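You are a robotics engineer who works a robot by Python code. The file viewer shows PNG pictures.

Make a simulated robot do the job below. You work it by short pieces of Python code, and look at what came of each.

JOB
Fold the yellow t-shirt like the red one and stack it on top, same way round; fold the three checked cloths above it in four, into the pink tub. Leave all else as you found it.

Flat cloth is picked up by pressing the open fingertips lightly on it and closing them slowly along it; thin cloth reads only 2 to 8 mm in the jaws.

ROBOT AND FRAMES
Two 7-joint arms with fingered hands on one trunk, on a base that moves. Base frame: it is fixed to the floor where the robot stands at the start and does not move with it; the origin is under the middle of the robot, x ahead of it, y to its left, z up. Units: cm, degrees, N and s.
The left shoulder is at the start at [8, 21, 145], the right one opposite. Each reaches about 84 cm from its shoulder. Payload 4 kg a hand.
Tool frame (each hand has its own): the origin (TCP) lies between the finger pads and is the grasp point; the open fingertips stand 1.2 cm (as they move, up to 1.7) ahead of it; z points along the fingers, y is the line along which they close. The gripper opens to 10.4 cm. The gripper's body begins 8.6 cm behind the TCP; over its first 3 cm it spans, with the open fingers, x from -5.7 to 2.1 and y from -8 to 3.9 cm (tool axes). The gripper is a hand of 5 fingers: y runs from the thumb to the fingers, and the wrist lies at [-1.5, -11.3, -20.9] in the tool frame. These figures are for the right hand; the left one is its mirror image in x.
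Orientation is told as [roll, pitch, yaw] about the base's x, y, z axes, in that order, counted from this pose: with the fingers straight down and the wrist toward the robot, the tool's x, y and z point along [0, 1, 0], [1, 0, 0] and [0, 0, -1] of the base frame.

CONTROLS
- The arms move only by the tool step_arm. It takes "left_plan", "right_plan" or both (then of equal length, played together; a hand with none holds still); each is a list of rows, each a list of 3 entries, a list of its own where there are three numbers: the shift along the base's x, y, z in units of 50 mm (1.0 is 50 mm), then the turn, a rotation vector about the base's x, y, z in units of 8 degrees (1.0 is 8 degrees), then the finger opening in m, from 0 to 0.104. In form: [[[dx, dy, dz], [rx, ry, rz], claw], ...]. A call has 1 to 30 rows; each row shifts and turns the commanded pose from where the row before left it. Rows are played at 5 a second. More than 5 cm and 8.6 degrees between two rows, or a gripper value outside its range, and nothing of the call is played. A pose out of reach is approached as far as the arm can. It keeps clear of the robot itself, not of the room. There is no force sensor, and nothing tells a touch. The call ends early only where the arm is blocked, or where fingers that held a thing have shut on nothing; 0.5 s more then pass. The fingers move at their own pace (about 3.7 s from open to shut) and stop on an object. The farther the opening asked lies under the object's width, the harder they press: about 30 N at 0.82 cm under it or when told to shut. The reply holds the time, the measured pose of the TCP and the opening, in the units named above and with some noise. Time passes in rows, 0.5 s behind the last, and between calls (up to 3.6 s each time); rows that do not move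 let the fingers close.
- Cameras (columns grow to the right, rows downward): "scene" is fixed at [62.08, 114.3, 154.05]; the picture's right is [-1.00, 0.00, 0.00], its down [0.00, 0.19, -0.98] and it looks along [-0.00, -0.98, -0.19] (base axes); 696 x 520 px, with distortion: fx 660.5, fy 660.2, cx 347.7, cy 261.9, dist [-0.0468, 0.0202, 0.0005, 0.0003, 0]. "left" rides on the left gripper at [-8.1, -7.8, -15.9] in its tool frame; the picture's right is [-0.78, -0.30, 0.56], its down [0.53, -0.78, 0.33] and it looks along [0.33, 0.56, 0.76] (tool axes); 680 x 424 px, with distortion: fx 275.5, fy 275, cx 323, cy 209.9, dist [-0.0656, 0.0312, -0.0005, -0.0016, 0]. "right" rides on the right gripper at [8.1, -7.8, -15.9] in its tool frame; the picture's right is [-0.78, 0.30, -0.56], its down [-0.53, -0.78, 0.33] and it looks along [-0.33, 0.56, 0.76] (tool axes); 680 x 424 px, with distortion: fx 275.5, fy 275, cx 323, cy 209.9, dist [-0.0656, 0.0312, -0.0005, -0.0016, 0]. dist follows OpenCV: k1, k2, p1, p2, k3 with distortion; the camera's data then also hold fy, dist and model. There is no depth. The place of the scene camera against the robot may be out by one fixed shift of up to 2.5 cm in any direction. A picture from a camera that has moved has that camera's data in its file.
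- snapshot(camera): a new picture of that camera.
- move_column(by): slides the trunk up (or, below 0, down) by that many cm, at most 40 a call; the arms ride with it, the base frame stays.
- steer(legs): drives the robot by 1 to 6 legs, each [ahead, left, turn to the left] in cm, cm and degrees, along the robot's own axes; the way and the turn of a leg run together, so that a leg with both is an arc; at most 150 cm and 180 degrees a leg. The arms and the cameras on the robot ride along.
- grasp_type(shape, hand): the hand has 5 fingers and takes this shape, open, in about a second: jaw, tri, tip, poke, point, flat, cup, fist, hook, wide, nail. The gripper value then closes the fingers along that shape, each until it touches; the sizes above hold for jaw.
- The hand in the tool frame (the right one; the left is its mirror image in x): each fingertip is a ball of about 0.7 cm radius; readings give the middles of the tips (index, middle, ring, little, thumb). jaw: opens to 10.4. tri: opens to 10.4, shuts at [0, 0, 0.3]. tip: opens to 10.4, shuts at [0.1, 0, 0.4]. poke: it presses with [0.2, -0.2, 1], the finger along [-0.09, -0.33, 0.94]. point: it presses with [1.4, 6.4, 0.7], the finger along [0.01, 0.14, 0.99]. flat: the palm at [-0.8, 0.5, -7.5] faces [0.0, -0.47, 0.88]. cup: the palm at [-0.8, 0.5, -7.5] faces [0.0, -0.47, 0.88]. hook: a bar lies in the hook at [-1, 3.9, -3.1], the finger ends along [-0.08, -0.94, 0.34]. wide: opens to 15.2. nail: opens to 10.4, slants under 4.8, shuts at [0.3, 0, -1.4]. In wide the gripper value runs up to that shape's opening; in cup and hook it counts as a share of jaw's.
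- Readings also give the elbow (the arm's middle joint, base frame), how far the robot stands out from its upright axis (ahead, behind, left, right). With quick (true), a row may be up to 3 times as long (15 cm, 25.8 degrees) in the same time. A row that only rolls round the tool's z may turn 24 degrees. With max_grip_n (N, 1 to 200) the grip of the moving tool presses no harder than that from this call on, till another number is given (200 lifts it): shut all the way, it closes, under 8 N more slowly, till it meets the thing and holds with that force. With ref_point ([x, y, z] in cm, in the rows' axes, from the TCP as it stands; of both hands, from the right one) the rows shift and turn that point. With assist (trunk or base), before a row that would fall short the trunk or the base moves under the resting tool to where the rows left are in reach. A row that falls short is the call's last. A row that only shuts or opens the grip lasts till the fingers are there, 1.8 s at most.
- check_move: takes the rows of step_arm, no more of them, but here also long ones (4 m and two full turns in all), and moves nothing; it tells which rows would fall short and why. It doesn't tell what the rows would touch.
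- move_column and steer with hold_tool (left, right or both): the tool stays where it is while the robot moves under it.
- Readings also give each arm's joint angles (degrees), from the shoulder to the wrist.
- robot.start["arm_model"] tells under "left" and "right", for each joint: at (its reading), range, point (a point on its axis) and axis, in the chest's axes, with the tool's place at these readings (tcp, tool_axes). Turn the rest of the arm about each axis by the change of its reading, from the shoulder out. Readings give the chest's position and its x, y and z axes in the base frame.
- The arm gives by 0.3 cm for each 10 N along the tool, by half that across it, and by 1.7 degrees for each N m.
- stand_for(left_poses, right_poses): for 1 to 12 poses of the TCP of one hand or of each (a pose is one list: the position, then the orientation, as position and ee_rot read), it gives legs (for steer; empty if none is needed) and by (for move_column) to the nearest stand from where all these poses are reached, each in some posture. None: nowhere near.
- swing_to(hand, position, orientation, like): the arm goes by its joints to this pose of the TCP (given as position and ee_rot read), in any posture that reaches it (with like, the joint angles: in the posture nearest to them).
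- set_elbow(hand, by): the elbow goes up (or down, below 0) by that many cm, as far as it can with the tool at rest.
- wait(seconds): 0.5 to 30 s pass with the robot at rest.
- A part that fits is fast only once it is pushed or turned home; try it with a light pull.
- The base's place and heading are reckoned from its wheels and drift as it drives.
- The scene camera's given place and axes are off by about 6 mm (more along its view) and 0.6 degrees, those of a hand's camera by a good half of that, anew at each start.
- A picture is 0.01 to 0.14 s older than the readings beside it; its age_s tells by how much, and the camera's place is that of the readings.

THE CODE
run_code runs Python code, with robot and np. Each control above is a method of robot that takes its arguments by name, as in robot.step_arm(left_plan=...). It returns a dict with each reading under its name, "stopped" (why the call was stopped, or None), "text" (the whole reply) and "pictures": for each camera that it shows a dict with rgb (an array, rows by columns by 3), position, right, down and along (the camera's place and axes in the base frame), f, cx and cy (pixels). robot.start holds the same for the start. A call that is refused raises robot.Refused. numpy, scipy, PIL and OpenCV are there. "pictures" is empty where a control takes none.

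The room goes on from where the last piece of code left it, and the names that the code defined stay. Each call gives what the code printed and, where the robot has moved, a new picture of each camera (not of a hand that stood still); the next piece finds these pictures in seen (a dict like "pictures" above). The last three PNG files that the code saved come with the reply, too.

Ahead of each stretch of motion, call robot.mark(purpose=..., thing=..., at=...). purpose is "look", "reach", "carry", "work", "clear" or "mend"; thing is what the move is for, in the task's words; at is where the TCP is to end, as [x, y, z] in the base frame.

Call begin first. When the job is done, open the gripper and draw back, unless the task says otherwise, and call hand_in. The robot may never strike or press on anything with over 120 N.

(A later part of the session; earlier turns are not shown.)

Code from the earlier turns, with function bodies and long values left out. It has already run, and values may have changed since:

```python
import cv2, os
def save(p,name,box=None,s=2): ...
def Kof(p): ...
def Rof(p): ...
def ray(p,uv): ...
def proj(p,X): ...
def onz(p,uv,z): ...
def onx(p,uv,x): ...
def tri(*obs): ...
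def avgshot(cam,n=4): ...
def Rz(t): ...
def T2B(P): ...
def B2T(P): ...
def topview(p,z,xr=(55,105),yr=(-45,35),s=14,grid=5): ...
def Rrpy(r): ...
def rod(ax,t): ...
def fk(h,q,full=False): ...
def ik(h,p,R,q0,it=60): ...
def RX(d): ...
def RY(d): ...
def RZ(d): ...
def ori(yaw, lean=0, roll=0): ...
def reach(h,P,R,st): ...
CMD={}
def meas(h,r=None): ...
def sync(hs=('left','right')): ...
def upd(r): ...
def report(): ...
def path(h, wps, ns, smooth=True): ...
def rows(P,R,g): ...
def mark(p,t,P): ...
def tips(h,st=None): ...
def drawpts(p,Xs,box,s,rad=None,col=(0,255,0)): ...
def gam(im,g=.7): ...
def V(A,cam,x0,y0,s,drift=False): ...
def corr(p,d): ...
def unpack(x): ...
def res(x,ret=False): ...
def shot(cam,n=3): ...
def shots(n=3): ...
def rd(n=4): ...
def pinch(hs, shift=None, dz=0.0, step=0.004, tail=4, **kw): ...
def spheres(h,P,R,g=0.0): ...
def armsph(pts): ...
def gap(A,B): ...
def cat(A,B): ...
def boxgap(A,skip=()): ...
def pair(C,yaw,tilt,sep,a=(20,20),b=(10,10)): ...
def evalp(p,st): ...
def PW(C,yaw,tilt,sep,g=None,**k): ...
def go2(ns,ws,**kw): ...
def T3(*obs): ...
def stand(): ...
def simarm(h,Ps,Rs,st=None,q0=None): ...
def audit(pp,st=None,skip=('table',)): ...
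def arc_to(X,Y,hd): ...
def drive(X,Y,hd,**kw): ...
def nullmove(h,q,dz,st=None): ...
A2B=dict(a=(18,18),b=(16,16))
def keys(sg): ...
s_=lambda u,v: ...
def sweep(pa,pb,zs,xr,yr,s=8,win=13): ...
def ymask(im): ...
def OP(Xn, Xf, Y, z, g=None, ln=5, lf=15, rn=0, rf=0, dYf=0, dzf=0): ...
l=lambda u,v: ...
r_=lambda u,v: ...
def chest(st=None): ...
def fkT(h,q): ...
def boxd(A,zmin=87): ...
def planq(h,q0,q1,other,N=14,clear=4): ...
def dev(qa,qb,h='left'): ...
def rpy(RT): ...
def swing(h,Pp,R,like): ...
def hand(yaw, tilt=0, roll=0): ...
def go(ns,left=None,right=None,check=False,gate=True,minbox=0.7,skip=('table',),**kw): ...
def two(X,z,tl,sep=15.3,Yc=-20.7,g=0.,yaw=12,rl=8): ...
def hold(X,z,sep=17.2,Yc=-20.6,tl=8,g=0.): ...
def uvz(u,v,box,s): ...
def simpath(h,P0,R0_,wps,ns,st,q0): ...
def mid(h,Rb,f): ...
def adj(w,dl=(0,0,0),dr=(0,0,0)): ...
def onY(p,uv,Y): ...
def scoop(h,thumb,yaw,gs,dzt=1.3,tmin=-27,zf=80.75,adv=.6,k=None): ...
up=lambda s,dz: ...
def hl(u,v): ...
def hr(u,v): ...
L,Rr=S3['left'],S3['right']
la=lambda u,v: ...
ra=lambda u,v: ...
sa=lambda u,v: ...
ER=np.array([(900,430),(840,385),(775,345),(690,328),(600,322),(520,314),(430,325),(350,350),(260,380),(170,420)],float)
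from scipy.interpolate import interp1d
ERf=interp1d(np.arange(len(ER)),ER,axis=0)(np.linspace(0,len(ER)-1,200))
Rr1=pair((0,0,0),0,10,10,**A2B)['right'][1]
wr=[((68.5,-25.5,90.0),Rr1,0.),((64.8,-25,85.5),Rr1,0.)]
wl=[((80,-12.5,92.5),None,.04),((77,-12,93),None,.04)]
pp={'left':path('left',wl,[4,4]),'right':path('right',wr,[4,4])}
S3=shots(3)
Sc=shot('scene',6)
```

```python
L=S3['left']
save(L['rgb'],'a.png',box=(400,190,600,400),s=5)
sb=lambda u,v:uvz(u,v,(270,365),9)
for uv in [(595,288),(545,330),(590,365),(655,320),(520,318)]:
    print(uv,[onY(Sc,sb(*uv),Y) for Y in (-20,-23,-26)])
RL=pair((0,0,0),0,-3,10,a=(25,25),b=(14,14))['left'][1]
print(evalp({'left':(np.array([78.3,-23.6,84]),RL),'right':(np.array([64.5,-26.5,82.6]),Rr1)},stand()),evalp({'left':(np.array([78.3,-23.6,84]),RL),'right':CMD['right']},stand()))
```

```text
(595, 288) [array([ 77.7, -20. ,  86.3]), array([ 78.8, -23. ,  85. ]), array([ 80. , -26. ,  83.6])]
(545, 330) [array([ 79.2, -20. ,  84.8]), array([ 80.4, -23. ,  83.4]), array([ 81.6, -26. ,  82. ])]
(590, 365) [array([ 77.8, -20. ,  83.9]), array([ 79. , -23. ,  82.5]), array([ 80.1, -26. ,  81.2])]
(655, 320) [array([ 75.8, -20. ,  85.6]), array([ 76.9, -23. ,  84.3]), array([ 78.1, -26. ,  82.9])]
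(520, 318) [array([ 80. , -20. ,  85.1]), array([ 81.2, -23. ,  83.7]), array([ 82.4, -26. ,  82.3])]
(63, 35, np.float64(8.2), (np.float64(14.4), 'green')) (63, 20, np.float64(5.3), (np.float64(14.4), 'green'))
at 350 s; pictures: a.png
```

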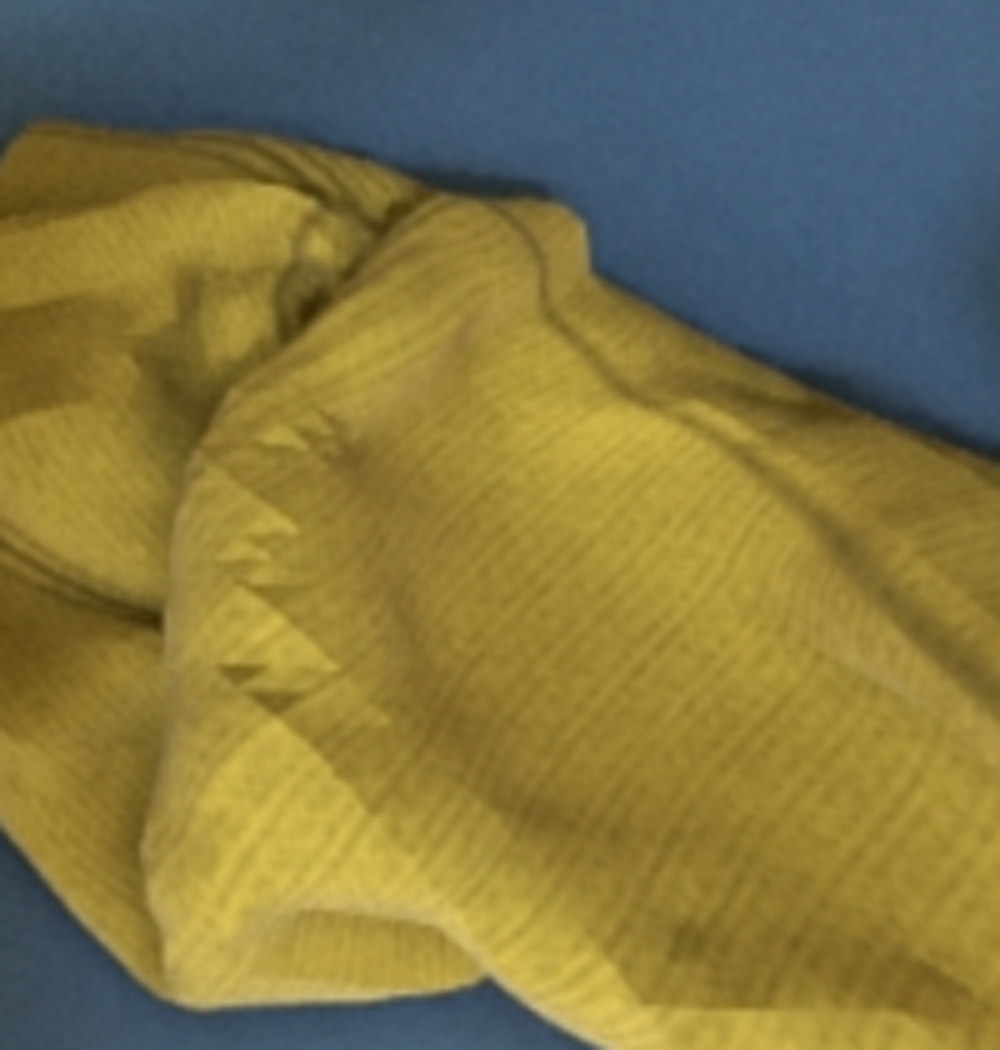

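```python
print(T3((L,uvz(500,205,(400,190),5)),(Sc,sb(595,288))))
RL=pair((0,0,0),0,0,10,a=(16,16),b=(12,12))['left'][1]
wl=[((79.3,-21,89.5),mid('left',RL,.7),.036),((78.2,-23.5,86.8),RL,.034),((78.2,-23.6,83.6),RL,.034)]
wr=[((64.7,-25.8,84.5),None,0.),((64.6,-26.6,83.2),None,0.),((64.6,-26.8,82.5),None,0.)]
pp={'left':path('left',wl,[3,2,3]),'right':path('right',wr,[3,2,3])};audit(pp)
mark('mend','yellow t-shirt hem',wl[-1][0])
go([3,2,3],left=wl,right=wr)
S3=shots(2);Sc=shot('scene',6)
save(np.hstack([S3['left']['rgb'][100:424,250:600],S3['right']['rgb'][60:384,120:470]]),'h.png',s=2.5)
save(gam(cv2.resize(Sc['rgb'][365:445,270:410],None,fx=9,fy=9,interpolation=cv2.INTER_LANCZOS4),.75),'b.png',s=1)
```

```text
(array([ 79.2, -25.7,  83.8]), [0.69, 0.69])
left ik err 0.00 margin 56 box (np.float64(9.7), 'white') arm-table (np.float64(12.8), 'white') q [ 25.  47. -86.  83.  24. -52.  53.]
right ik err 0.00 margin 14 box (np.float64(27.3), 'green') arm-table (np.float64(18.5), 'table') q [  75.   45. -133.  112.   -8.  -38.   68.]
arms gap 6.8
t 352.0 stopped None base [ 25.4 -21. ] -0.2 chest z 123.12
left [ 78.17 -23.66  83.51] err [-0.03 -0.06 -0.09] [ 0.2 -0.2  0.2] w 3.56 elbow [ 53.  11. 103.] q [ 25.  49. -87.  83.  24. -52.  55.]
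right [ 64.63 -26.82  82.51] err [ 0.03 -0.02  0.01] [ 0.2  0.3 -0.2] w 0.75 elbow [ 33. -61. 100.] q [  87.   37. -133.  112.   -1.  -38.   49.]
at 352 s; pictures: scene, right, left, h.png, b.png
```

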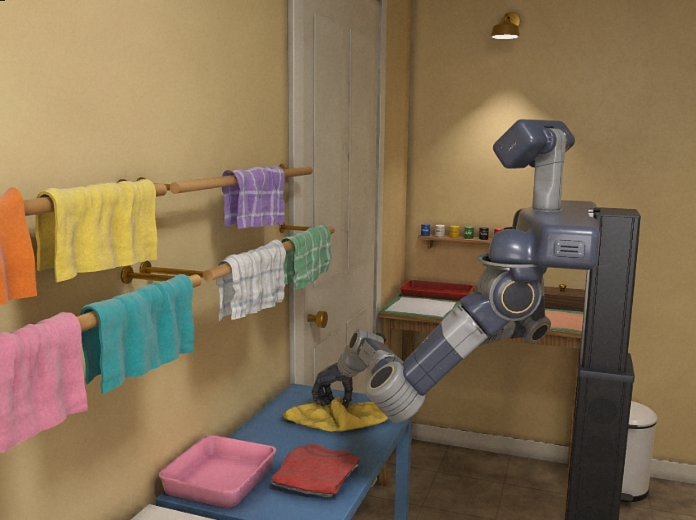

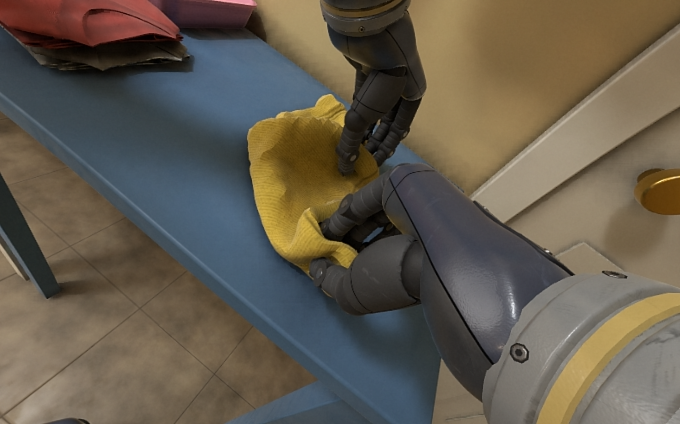

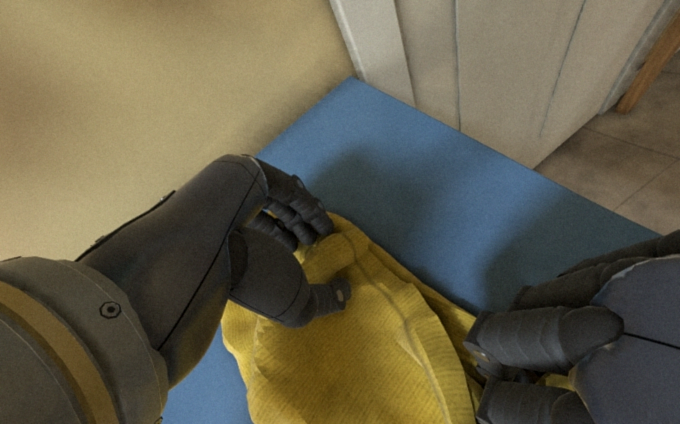

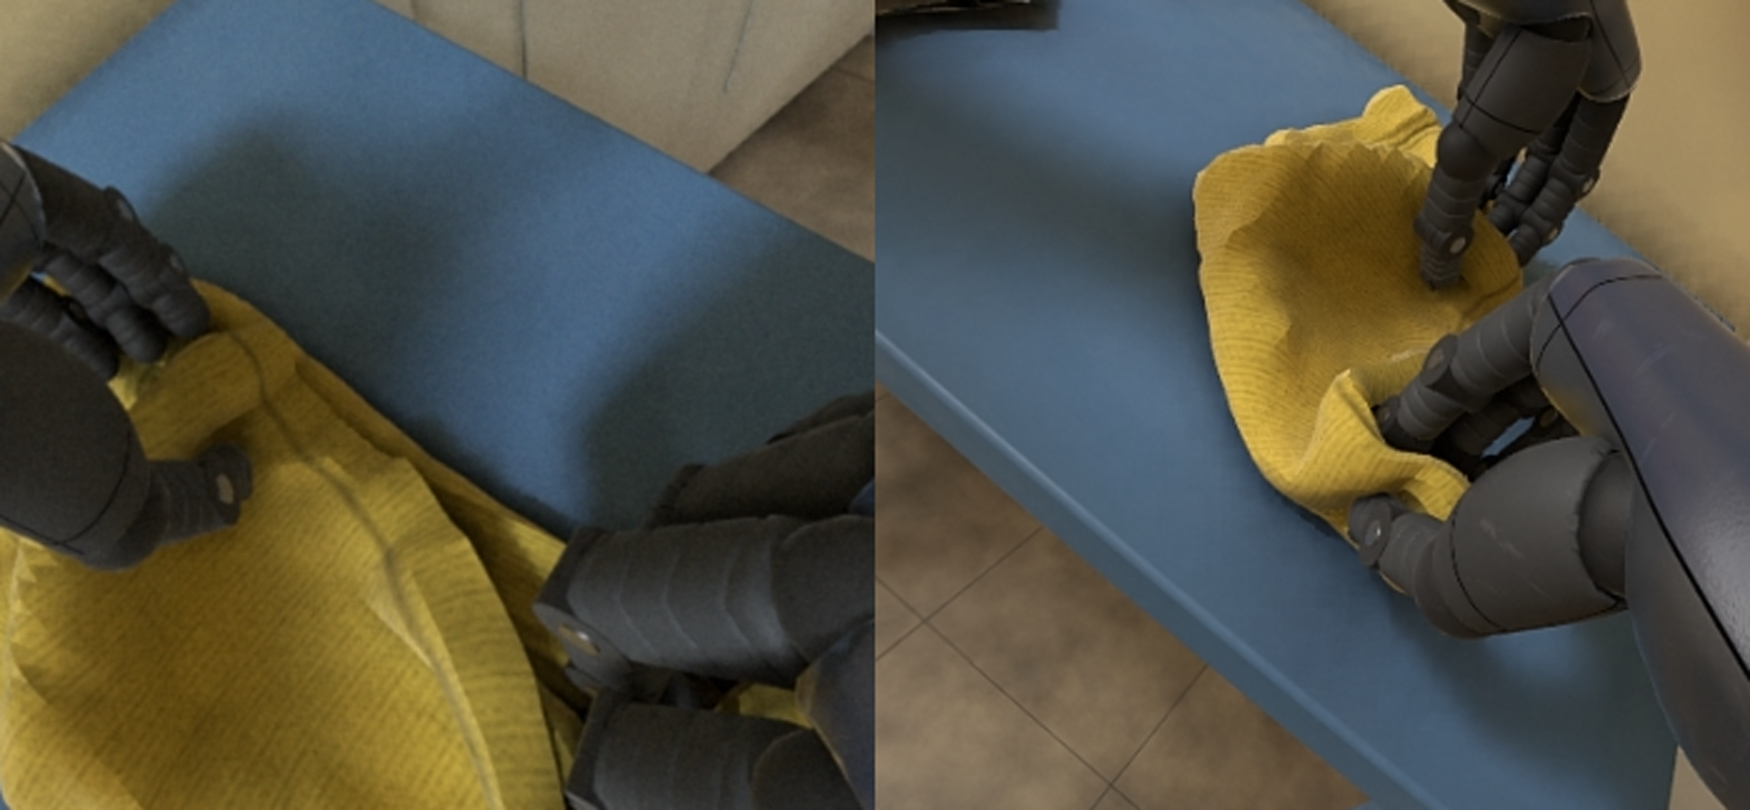

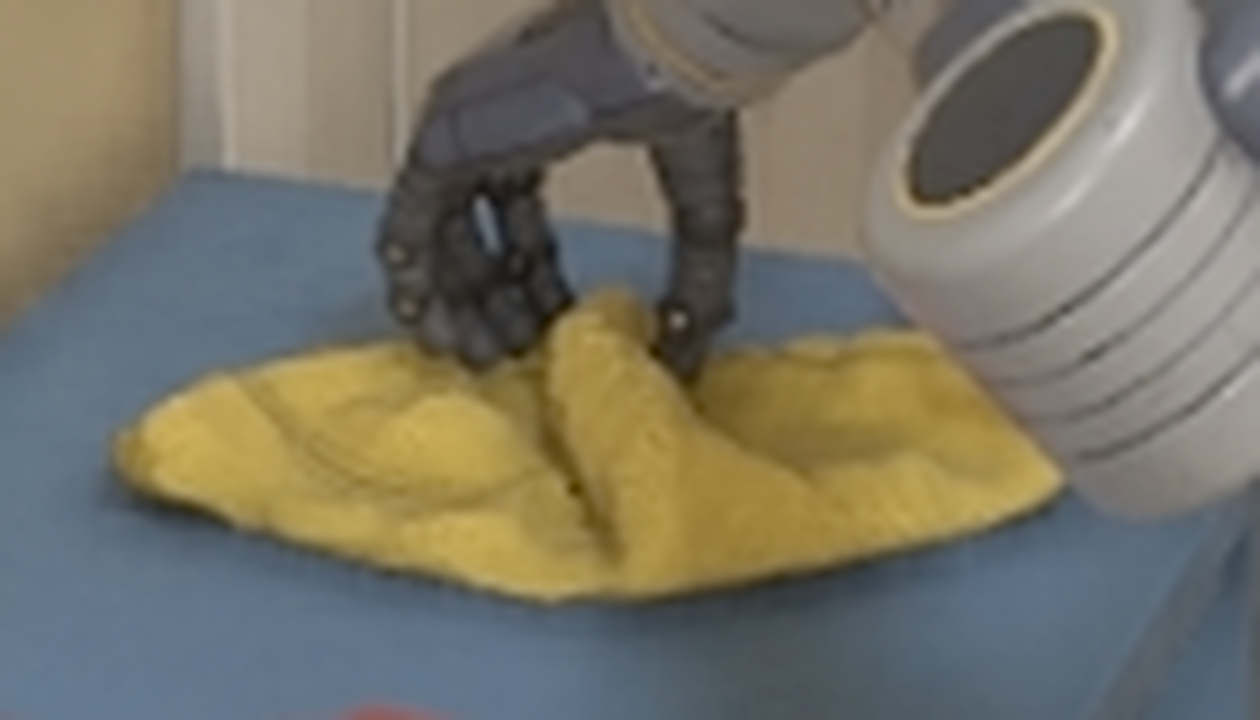

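```python
pinch(['left'],shift={'left':(-.2,0,-.5)},max_grip_n=12)
RL2=pair((0,0,0),0,8,10,**A2B)['left'][1]
go([4],left=[((75.5,-21.5,88.0),mid('left',RL2,.4),0.)])
S3=shots(2);Sc=shot('scene',6)
save(np.hstack([S3['left']['rgb'][100:424,250:600],S3['right']['rgb'][20:344,120:470]]),'h.png',s=2.5)
save(gam(cv2.resize(Sc['rgb'][365:445,270:410],None,fx=9,fy=9,interpolation=cv2.INTER_LANCZOS4),.75),'b.png',s=1)
```

```text
t 354.5 stopped None base [ 25.4 -21. ] -0.2 chest z 123.12
left [ 78.01 -23.71  83.02] err [ 0.01 -0.11 -0.08] [ 0.2 -0.2  0.2] w 0.88 elbow [ 52.  11. 103.] q [ 25.  48. -88.  82.  24. -51.  55.]
right [ 64.64 -26.82  82.52] err [ 0.04 -0.02  0.02] [ 0.2  0.3 -0.1] w 0.75 elbow [ 33. -61. 100.] q [  87.   37. -133.  112.   -1.  -38.   49.]
{'left': [[-0.56, 1.03, 0.27], [1.17, 0.95, 0.27], [2.81, 0.73, -0.01], [4.26, 0.97, -1.21], [-0.17, -0.33, -0.06]]}
t 356.0 stopped None base [ 25.4 -21. ] -0.2 chest z 123.17
left [ 75.47 -21.56  87.95] err [-0.03 -0.06 -0.05] [0.4 0.3 0.2] w 0.83 elbow [ 50.  15. 103.] q [ 35.  48. -90.  97.  23. -56.  54.]
right [ 64.64 -26.82  82.51] err [ 0.04 -0.02  0.01] [ 0.2  0.3 -0.1] w 0.75 elbow [ 33. -61. 100.] q [  87.   37. -133.  112.   -1.  -38.   49.]
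at 356 s; pictures: scene, left, h.png, b.png
```

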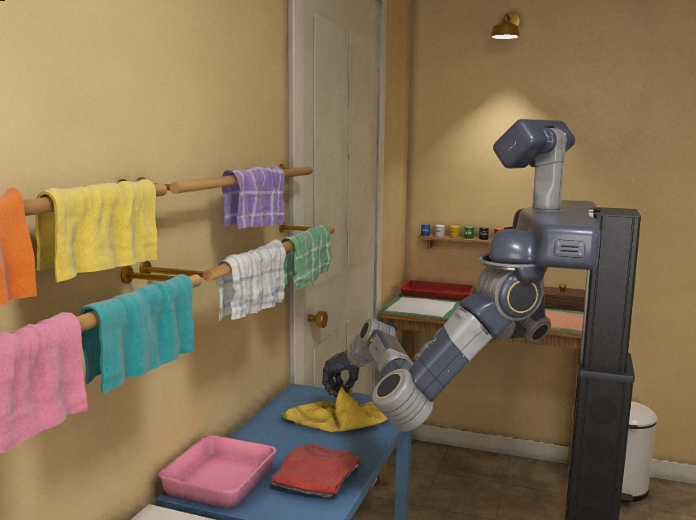

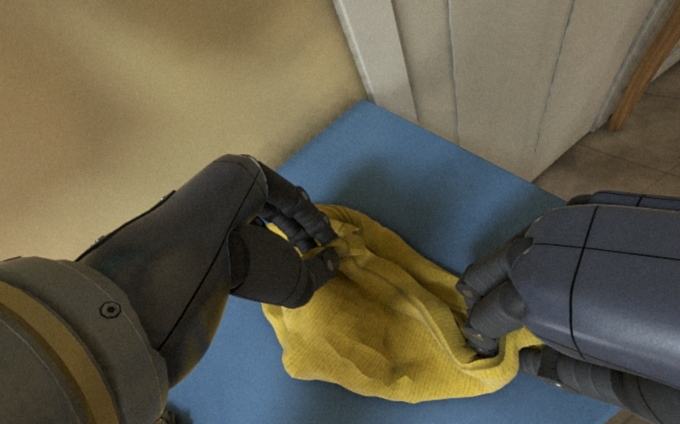

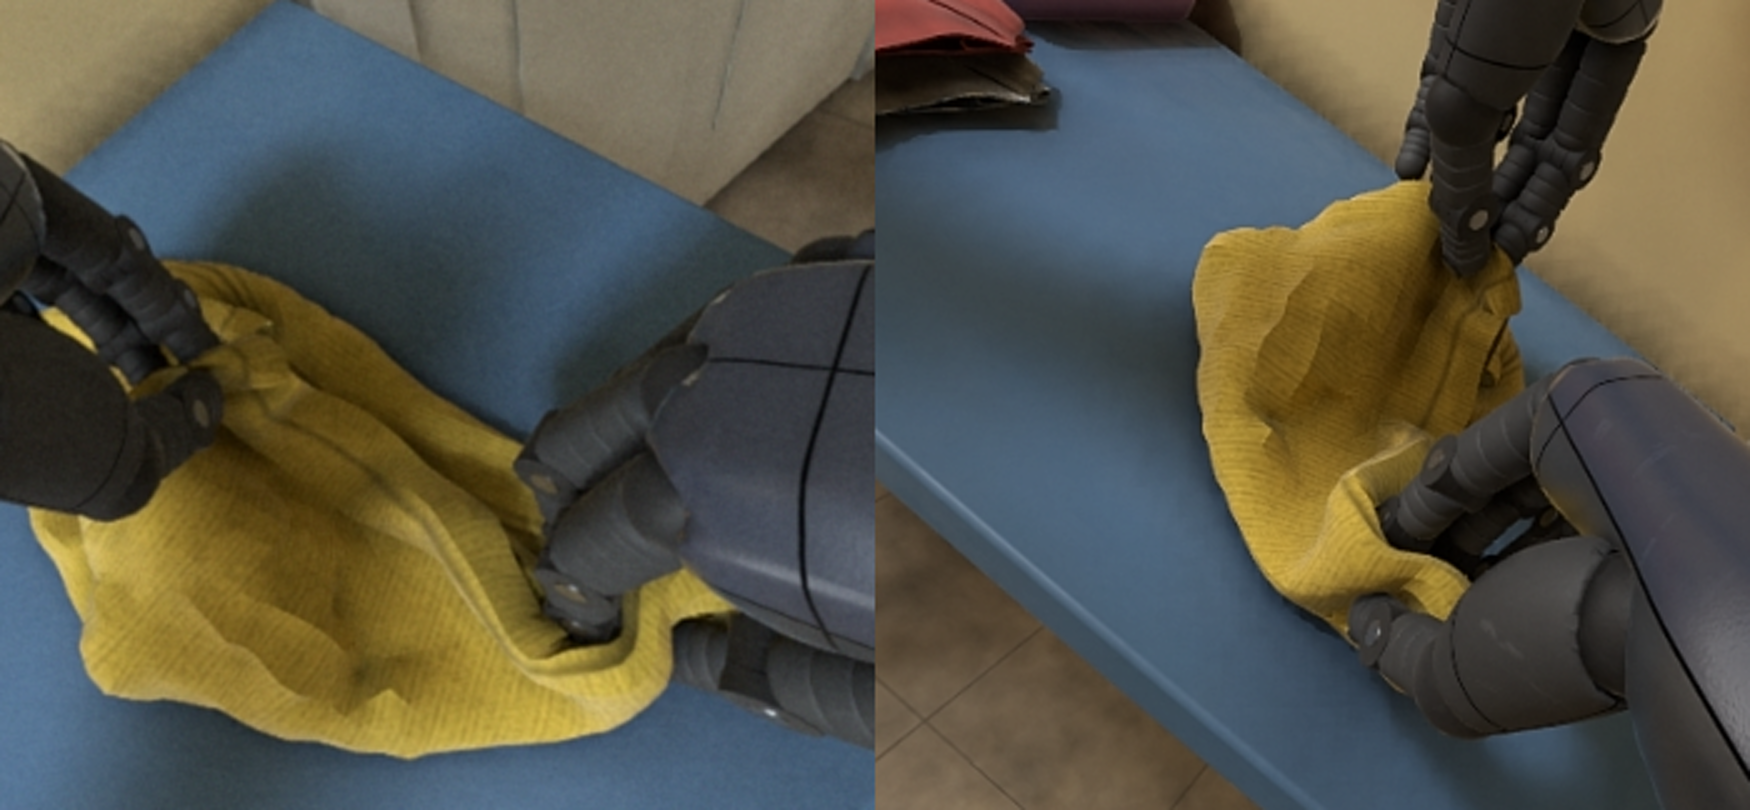

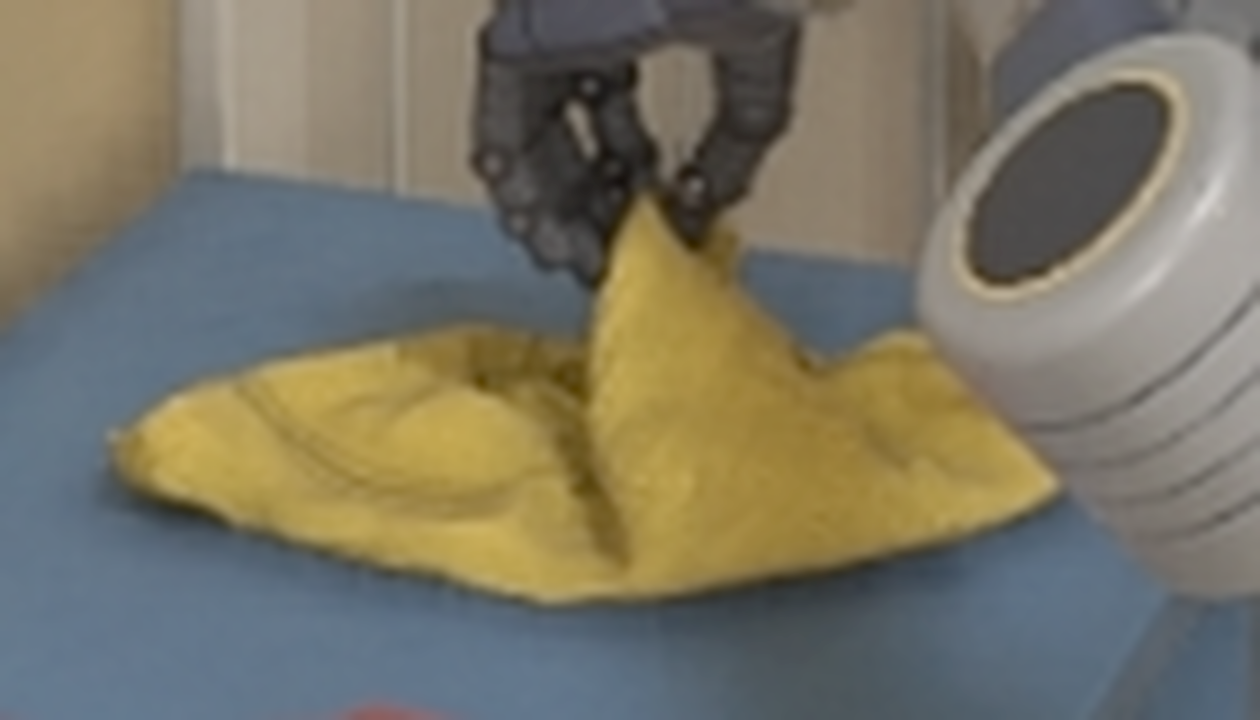

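```python
mark('mend','yellow t-shirt hem',(63,-15,82.2))
wl=[((69.5,-17.8,89.8),mid('left',RL2,.8),0.),((64.3,-15.3,86),RL2,0.),((63.0,-15.0,82.3),RL2,0.)]
wr=[(None,None,0.),((64.4,-27,83),None,0.),((64.2,-27.0,82.2),None,0.)]
pp={'left':path('left',wl,[4,4,3]),'right':path('right',wr,[4,4,3])};audit(pp)
go([4,4,3],left=wl,right=wr)
S3=shots(2);Sc=shot('scene',6)
save(np.hstack([S3['left']['rgb'],S3['right']['rgb']]),'h.png',s=1.3)
save(np.hstack([topview(S3[h],81.5,xr=(58,97),yr=(-35,-5),s=24) for h in ('left','right')]),'t.png',s=1)
```

```text
left ik err 0.00 margin 11 box (np.float64(16.7), 'green') arm-table (np.float64(18.5), 'table') q [  80.   44. -136.  114.   -7.  -39.   65.]
right ik err 0.00 margin 13 box (np.float64(29.4), 'green') arm-table (np.float64(18.4), 'table') q [  75.   46. -134.  112.  -11.  -38.   72.]
arms gap 5.6
t 358.5 stopped None base [ 25.4 -21. ] -0.2 chest z 123.09
left [ 62.96 -15.02  82.27] err [-0.04 -0.02 -0.03] [ 0.1  0.1 -0.2] w 0.83 elbow [ 34.  21. 102.] q [  83.   42. -135.  114.   -4.  -39.   59.]
right [ 64.17 -27.    82.23] err [-0.03  0.    0.03] [ 0.2  0.3 -0.2] w 0.75 elbow [ 32. -61. 100.] q [  88.   37. -135.  112.   -2.  -37.   50.]
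at 359 s; pictures: scene, right, left, h.png, t.png
```

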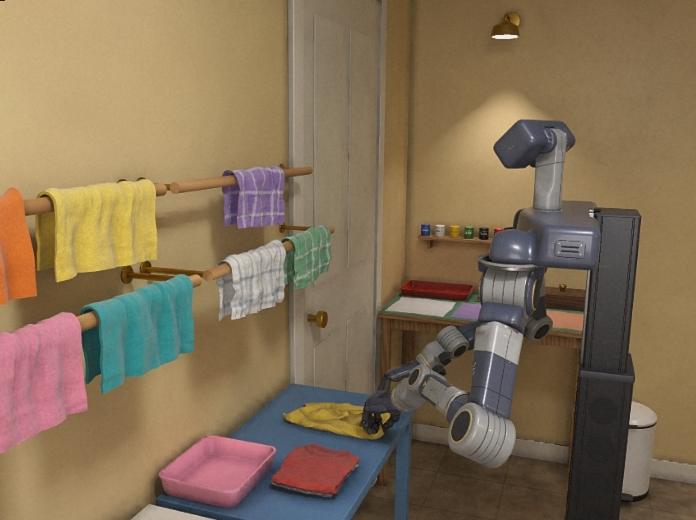

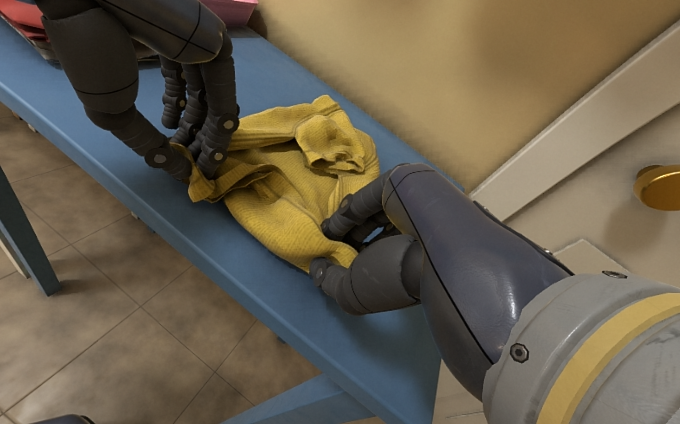

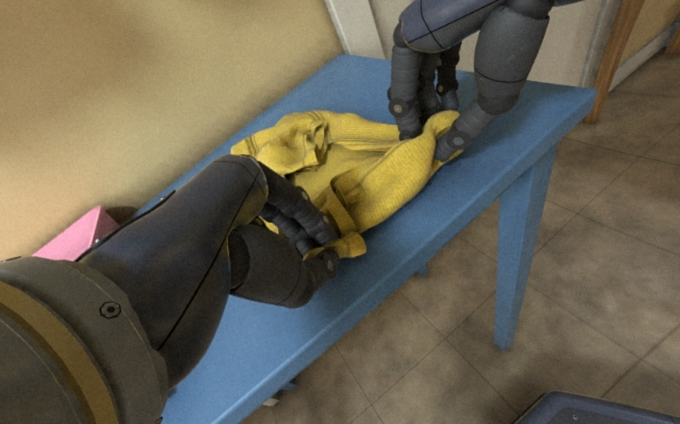

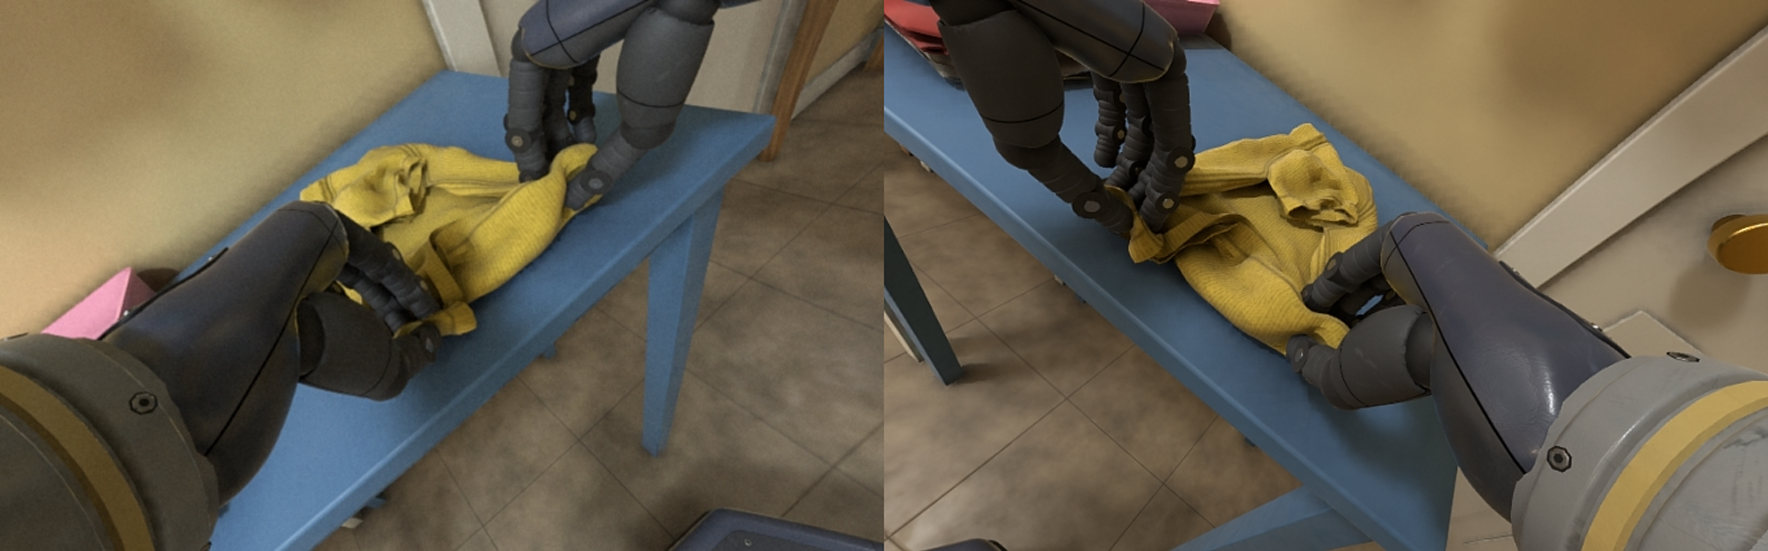

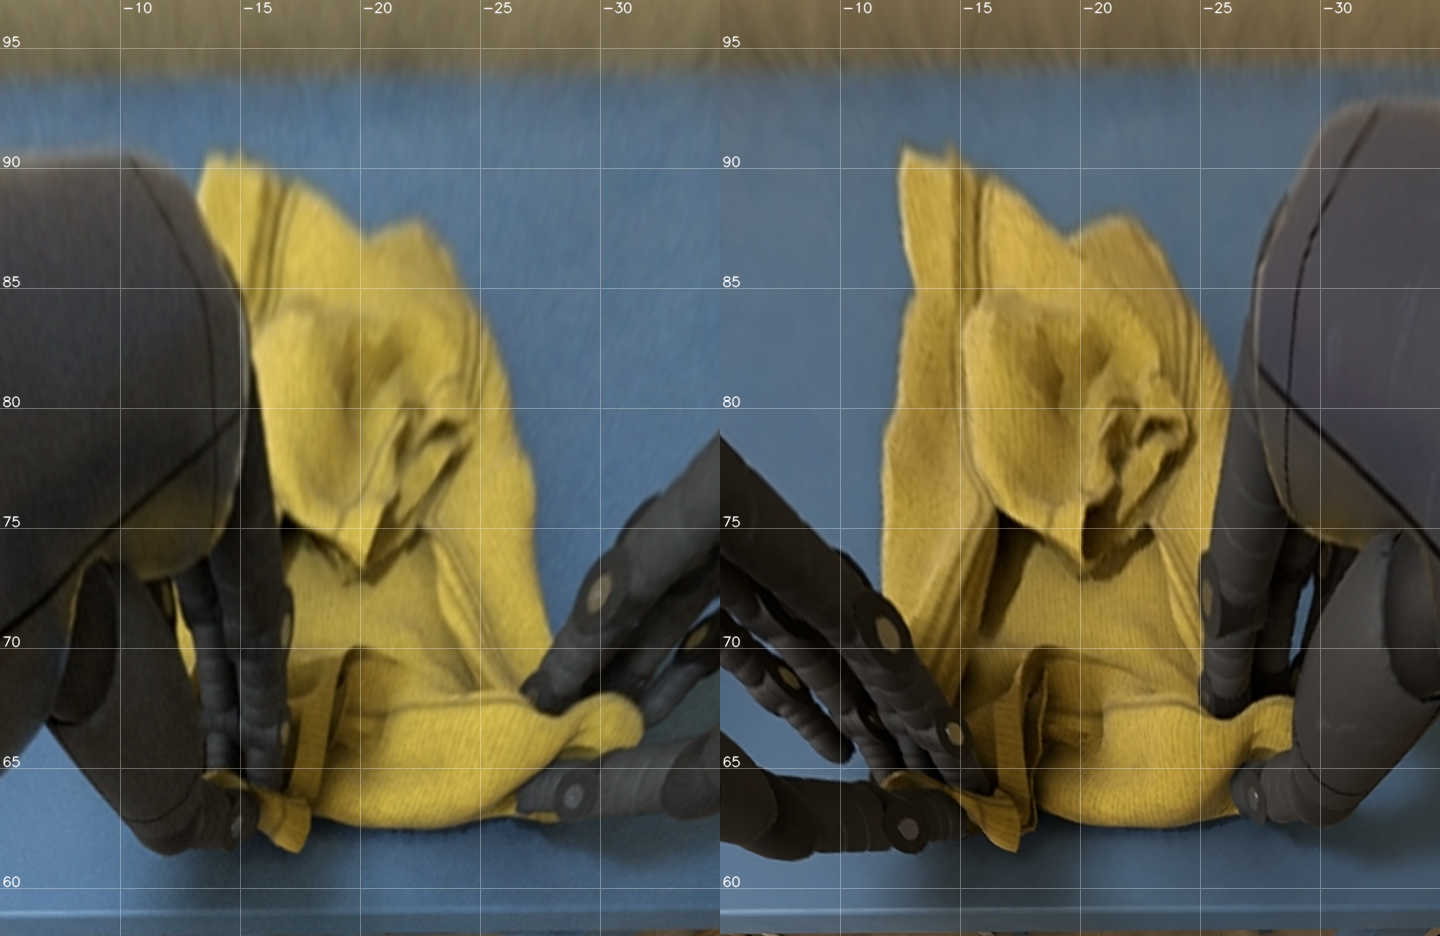

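```python
Q=pair((0,0,0),0,-8,10,**A2B)
wl=[((61,-14.3,84.3),mid('left',Q['left'][1],.5),0.),((58.6,-13.8,82.8),Q['left'][1],0.)]
wr=[((62.2,-27.0,84.0),mid('right',Q['right'][1],.5),0.),((59.9,-26.8,82.6),Q['right'][1],0.)]
pp={'left':path('left',wl,[3,3]),'right':path('right',wr,[3,3])};audit(pp)
go([3,3],left=wl,right=wr)
S3=shots(2);Sc=shot('scene',6)
save(np.hstack([S3['left']['rgb'],S3['right']['rgb']]),'h.png',s=1.3)
save(np.hstack([topview(S3[h],81.5,xr=(54,93),yr=(-35,-5),s=24) for h in ('left','right')]),'t.png',s=1)
```

```text
left ik err 0.00 margin 11 box (np.float64(21.8), 'tub') arm-table (np.float64(19.1), 'table') q [  72.   54. -131.  119.   18.  -46.   65.]
right ik err 0.00 margin 12 box (np.float64(29.0), 'green') arm-table (np.float64(18.4), 'table') q [  70.   49. -126.  116.   20.  -49.   59.]
arms gap 5.6
t 360.7 stopped None base [ 25.4 -21. ] -0.2 chest z 123.09
left [ 58.64 -13.87  82.84] err [ 0.04 -0.07  0.04] [ 0.1 -0.2 -0.1] w 0.83 elbow [ 37.  23. 105.] q [  76.   50. -129.  119.   20.  -49.   57.]
right [ 59.99 -26.81  82.59] err [ 0.09 -0.01 -0.01] [ 0.1 -0.1  0.1] w 0.75 elbow [ 36. -62. 101.] q [  78.   41. -125.  116.   22.  -53.   47.]
at 361 s; pictures: scene, right, left, h.png, t.png
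```

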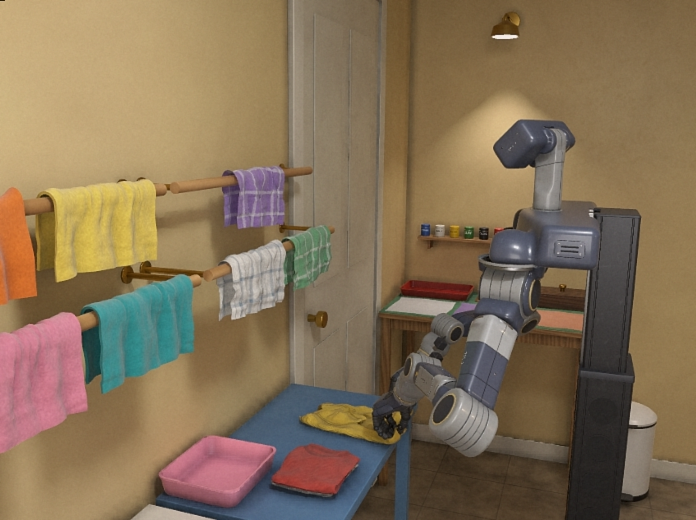

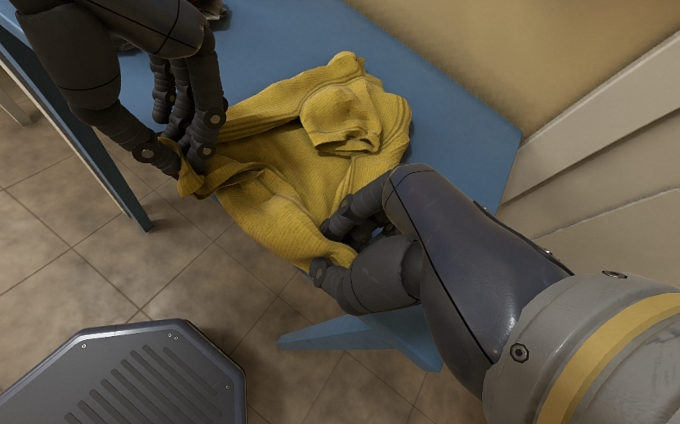

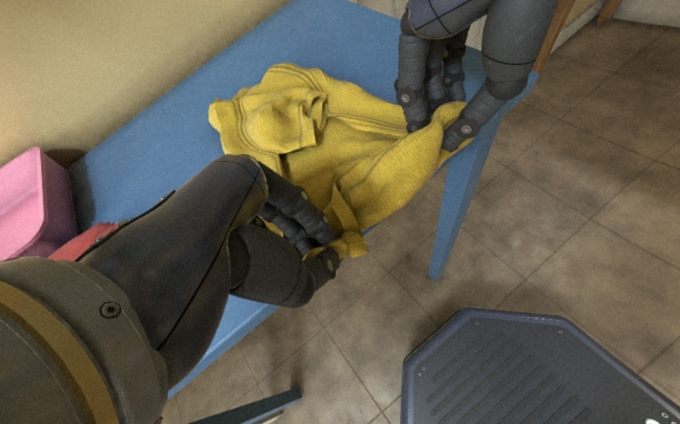

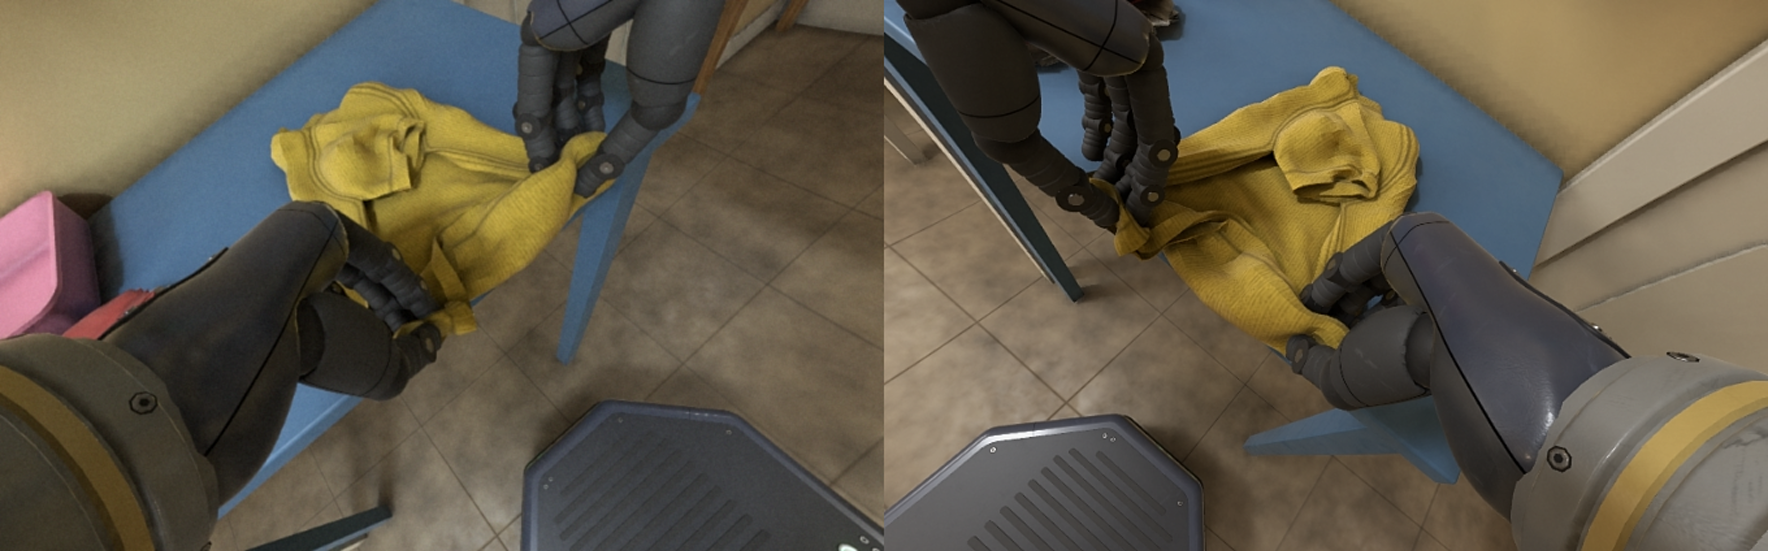

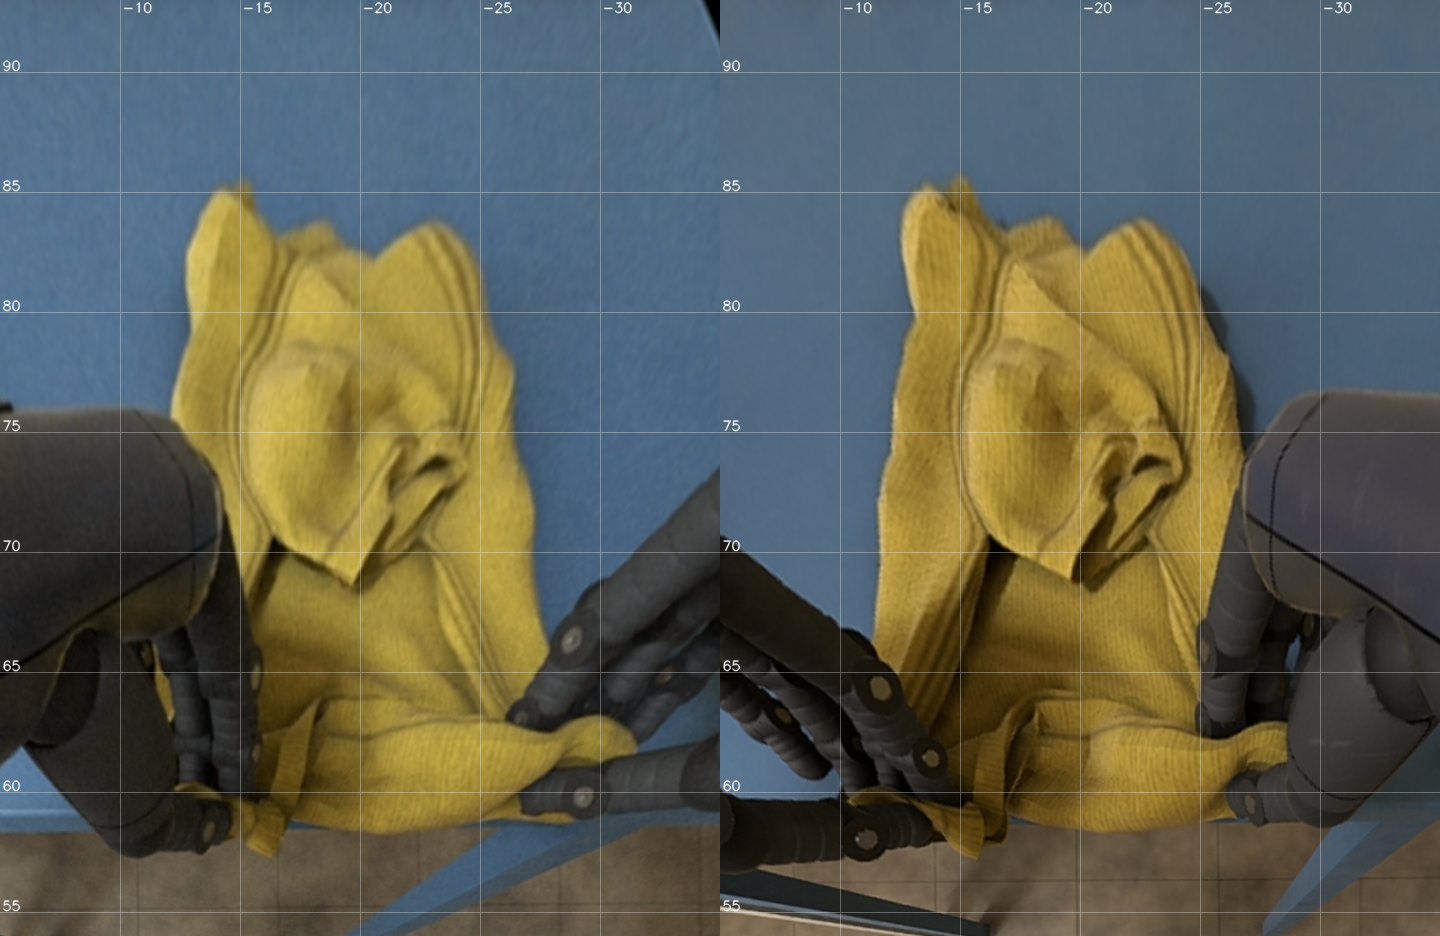

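```python
mark('mend','yellow t-shirt shoulder',(83,-14,81.6))
RL=pair((0,0,0),0,-8,10,**A2B)['left'][1]
P=CMD['left'][0]
wl=[(P+[-.6,0,0],None,.016),(P+[-1.8,0,.2],None,.034),(P+[0,.5,5.5],None,.04),((70,-13,90),RL,.045),((83,-13.8,87.5),RL,.045)]
pp={'left':path('left',wl,[2,3,3,3,4]),'right':path('right',[(None,None,None)],[15])};audit(pp)
go([2,3,3,3,4],left=wl)
S3=shots(3);Sc=shot('scene',6)
save(np.hstack([S3['left']['rgb'],S3['right']['rgb']]),'h.png',s=1.3)
save(np.hstack([topview(S3[h],81.5,xr=(54,93),yr=(-35,-5),s=24) for h in ('left','right')]),'t.png',s=1)
save(gam(cv2.resize(Sc['rgb'][375:455,275:415],None,fx=9,fy=9,interpolation=cv2.INTER_LANCZOS4),.75),'b.png',s=1)
```

```text
left ik err 0.00 margin 13 box (np.float64(6.8), 'white') arm-table (np.float64(8.9), 'white') q [ 37.  66. -93.  76.  66. -44.  31.]
right ik err 0.00 margin 21 box (np.float64(29.8), 'green') arm-table (np.float64(20.8), 'table') q [  71.   48. -126.  116.   20.  -50.   58.]
arms gap 6.6
t 364.3 stopped None base [ 25.4 -21. ] -0.2 chest z 123.07
left [ 83.04 -13.82  87.47] err [ 0.04 -0.02 -0.03] [ 0.1 -0.1 -0.2] w 4.55 elbow [ 54.  18. 110.] q [ 36.  65. -91.  76.  65. -45.  30.]
right [ 59.97 -26.81  82.62] err [ 0.07 -0.01  0.02] [ 0.1 -0.1  0.1] w 0.75 elbow [ 36. -62. 101.] q [  78.   41. -125.  116.   22.  -53.   47.]
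at 364 s; pictures: scene, left, h.png, t.png, b.png
```

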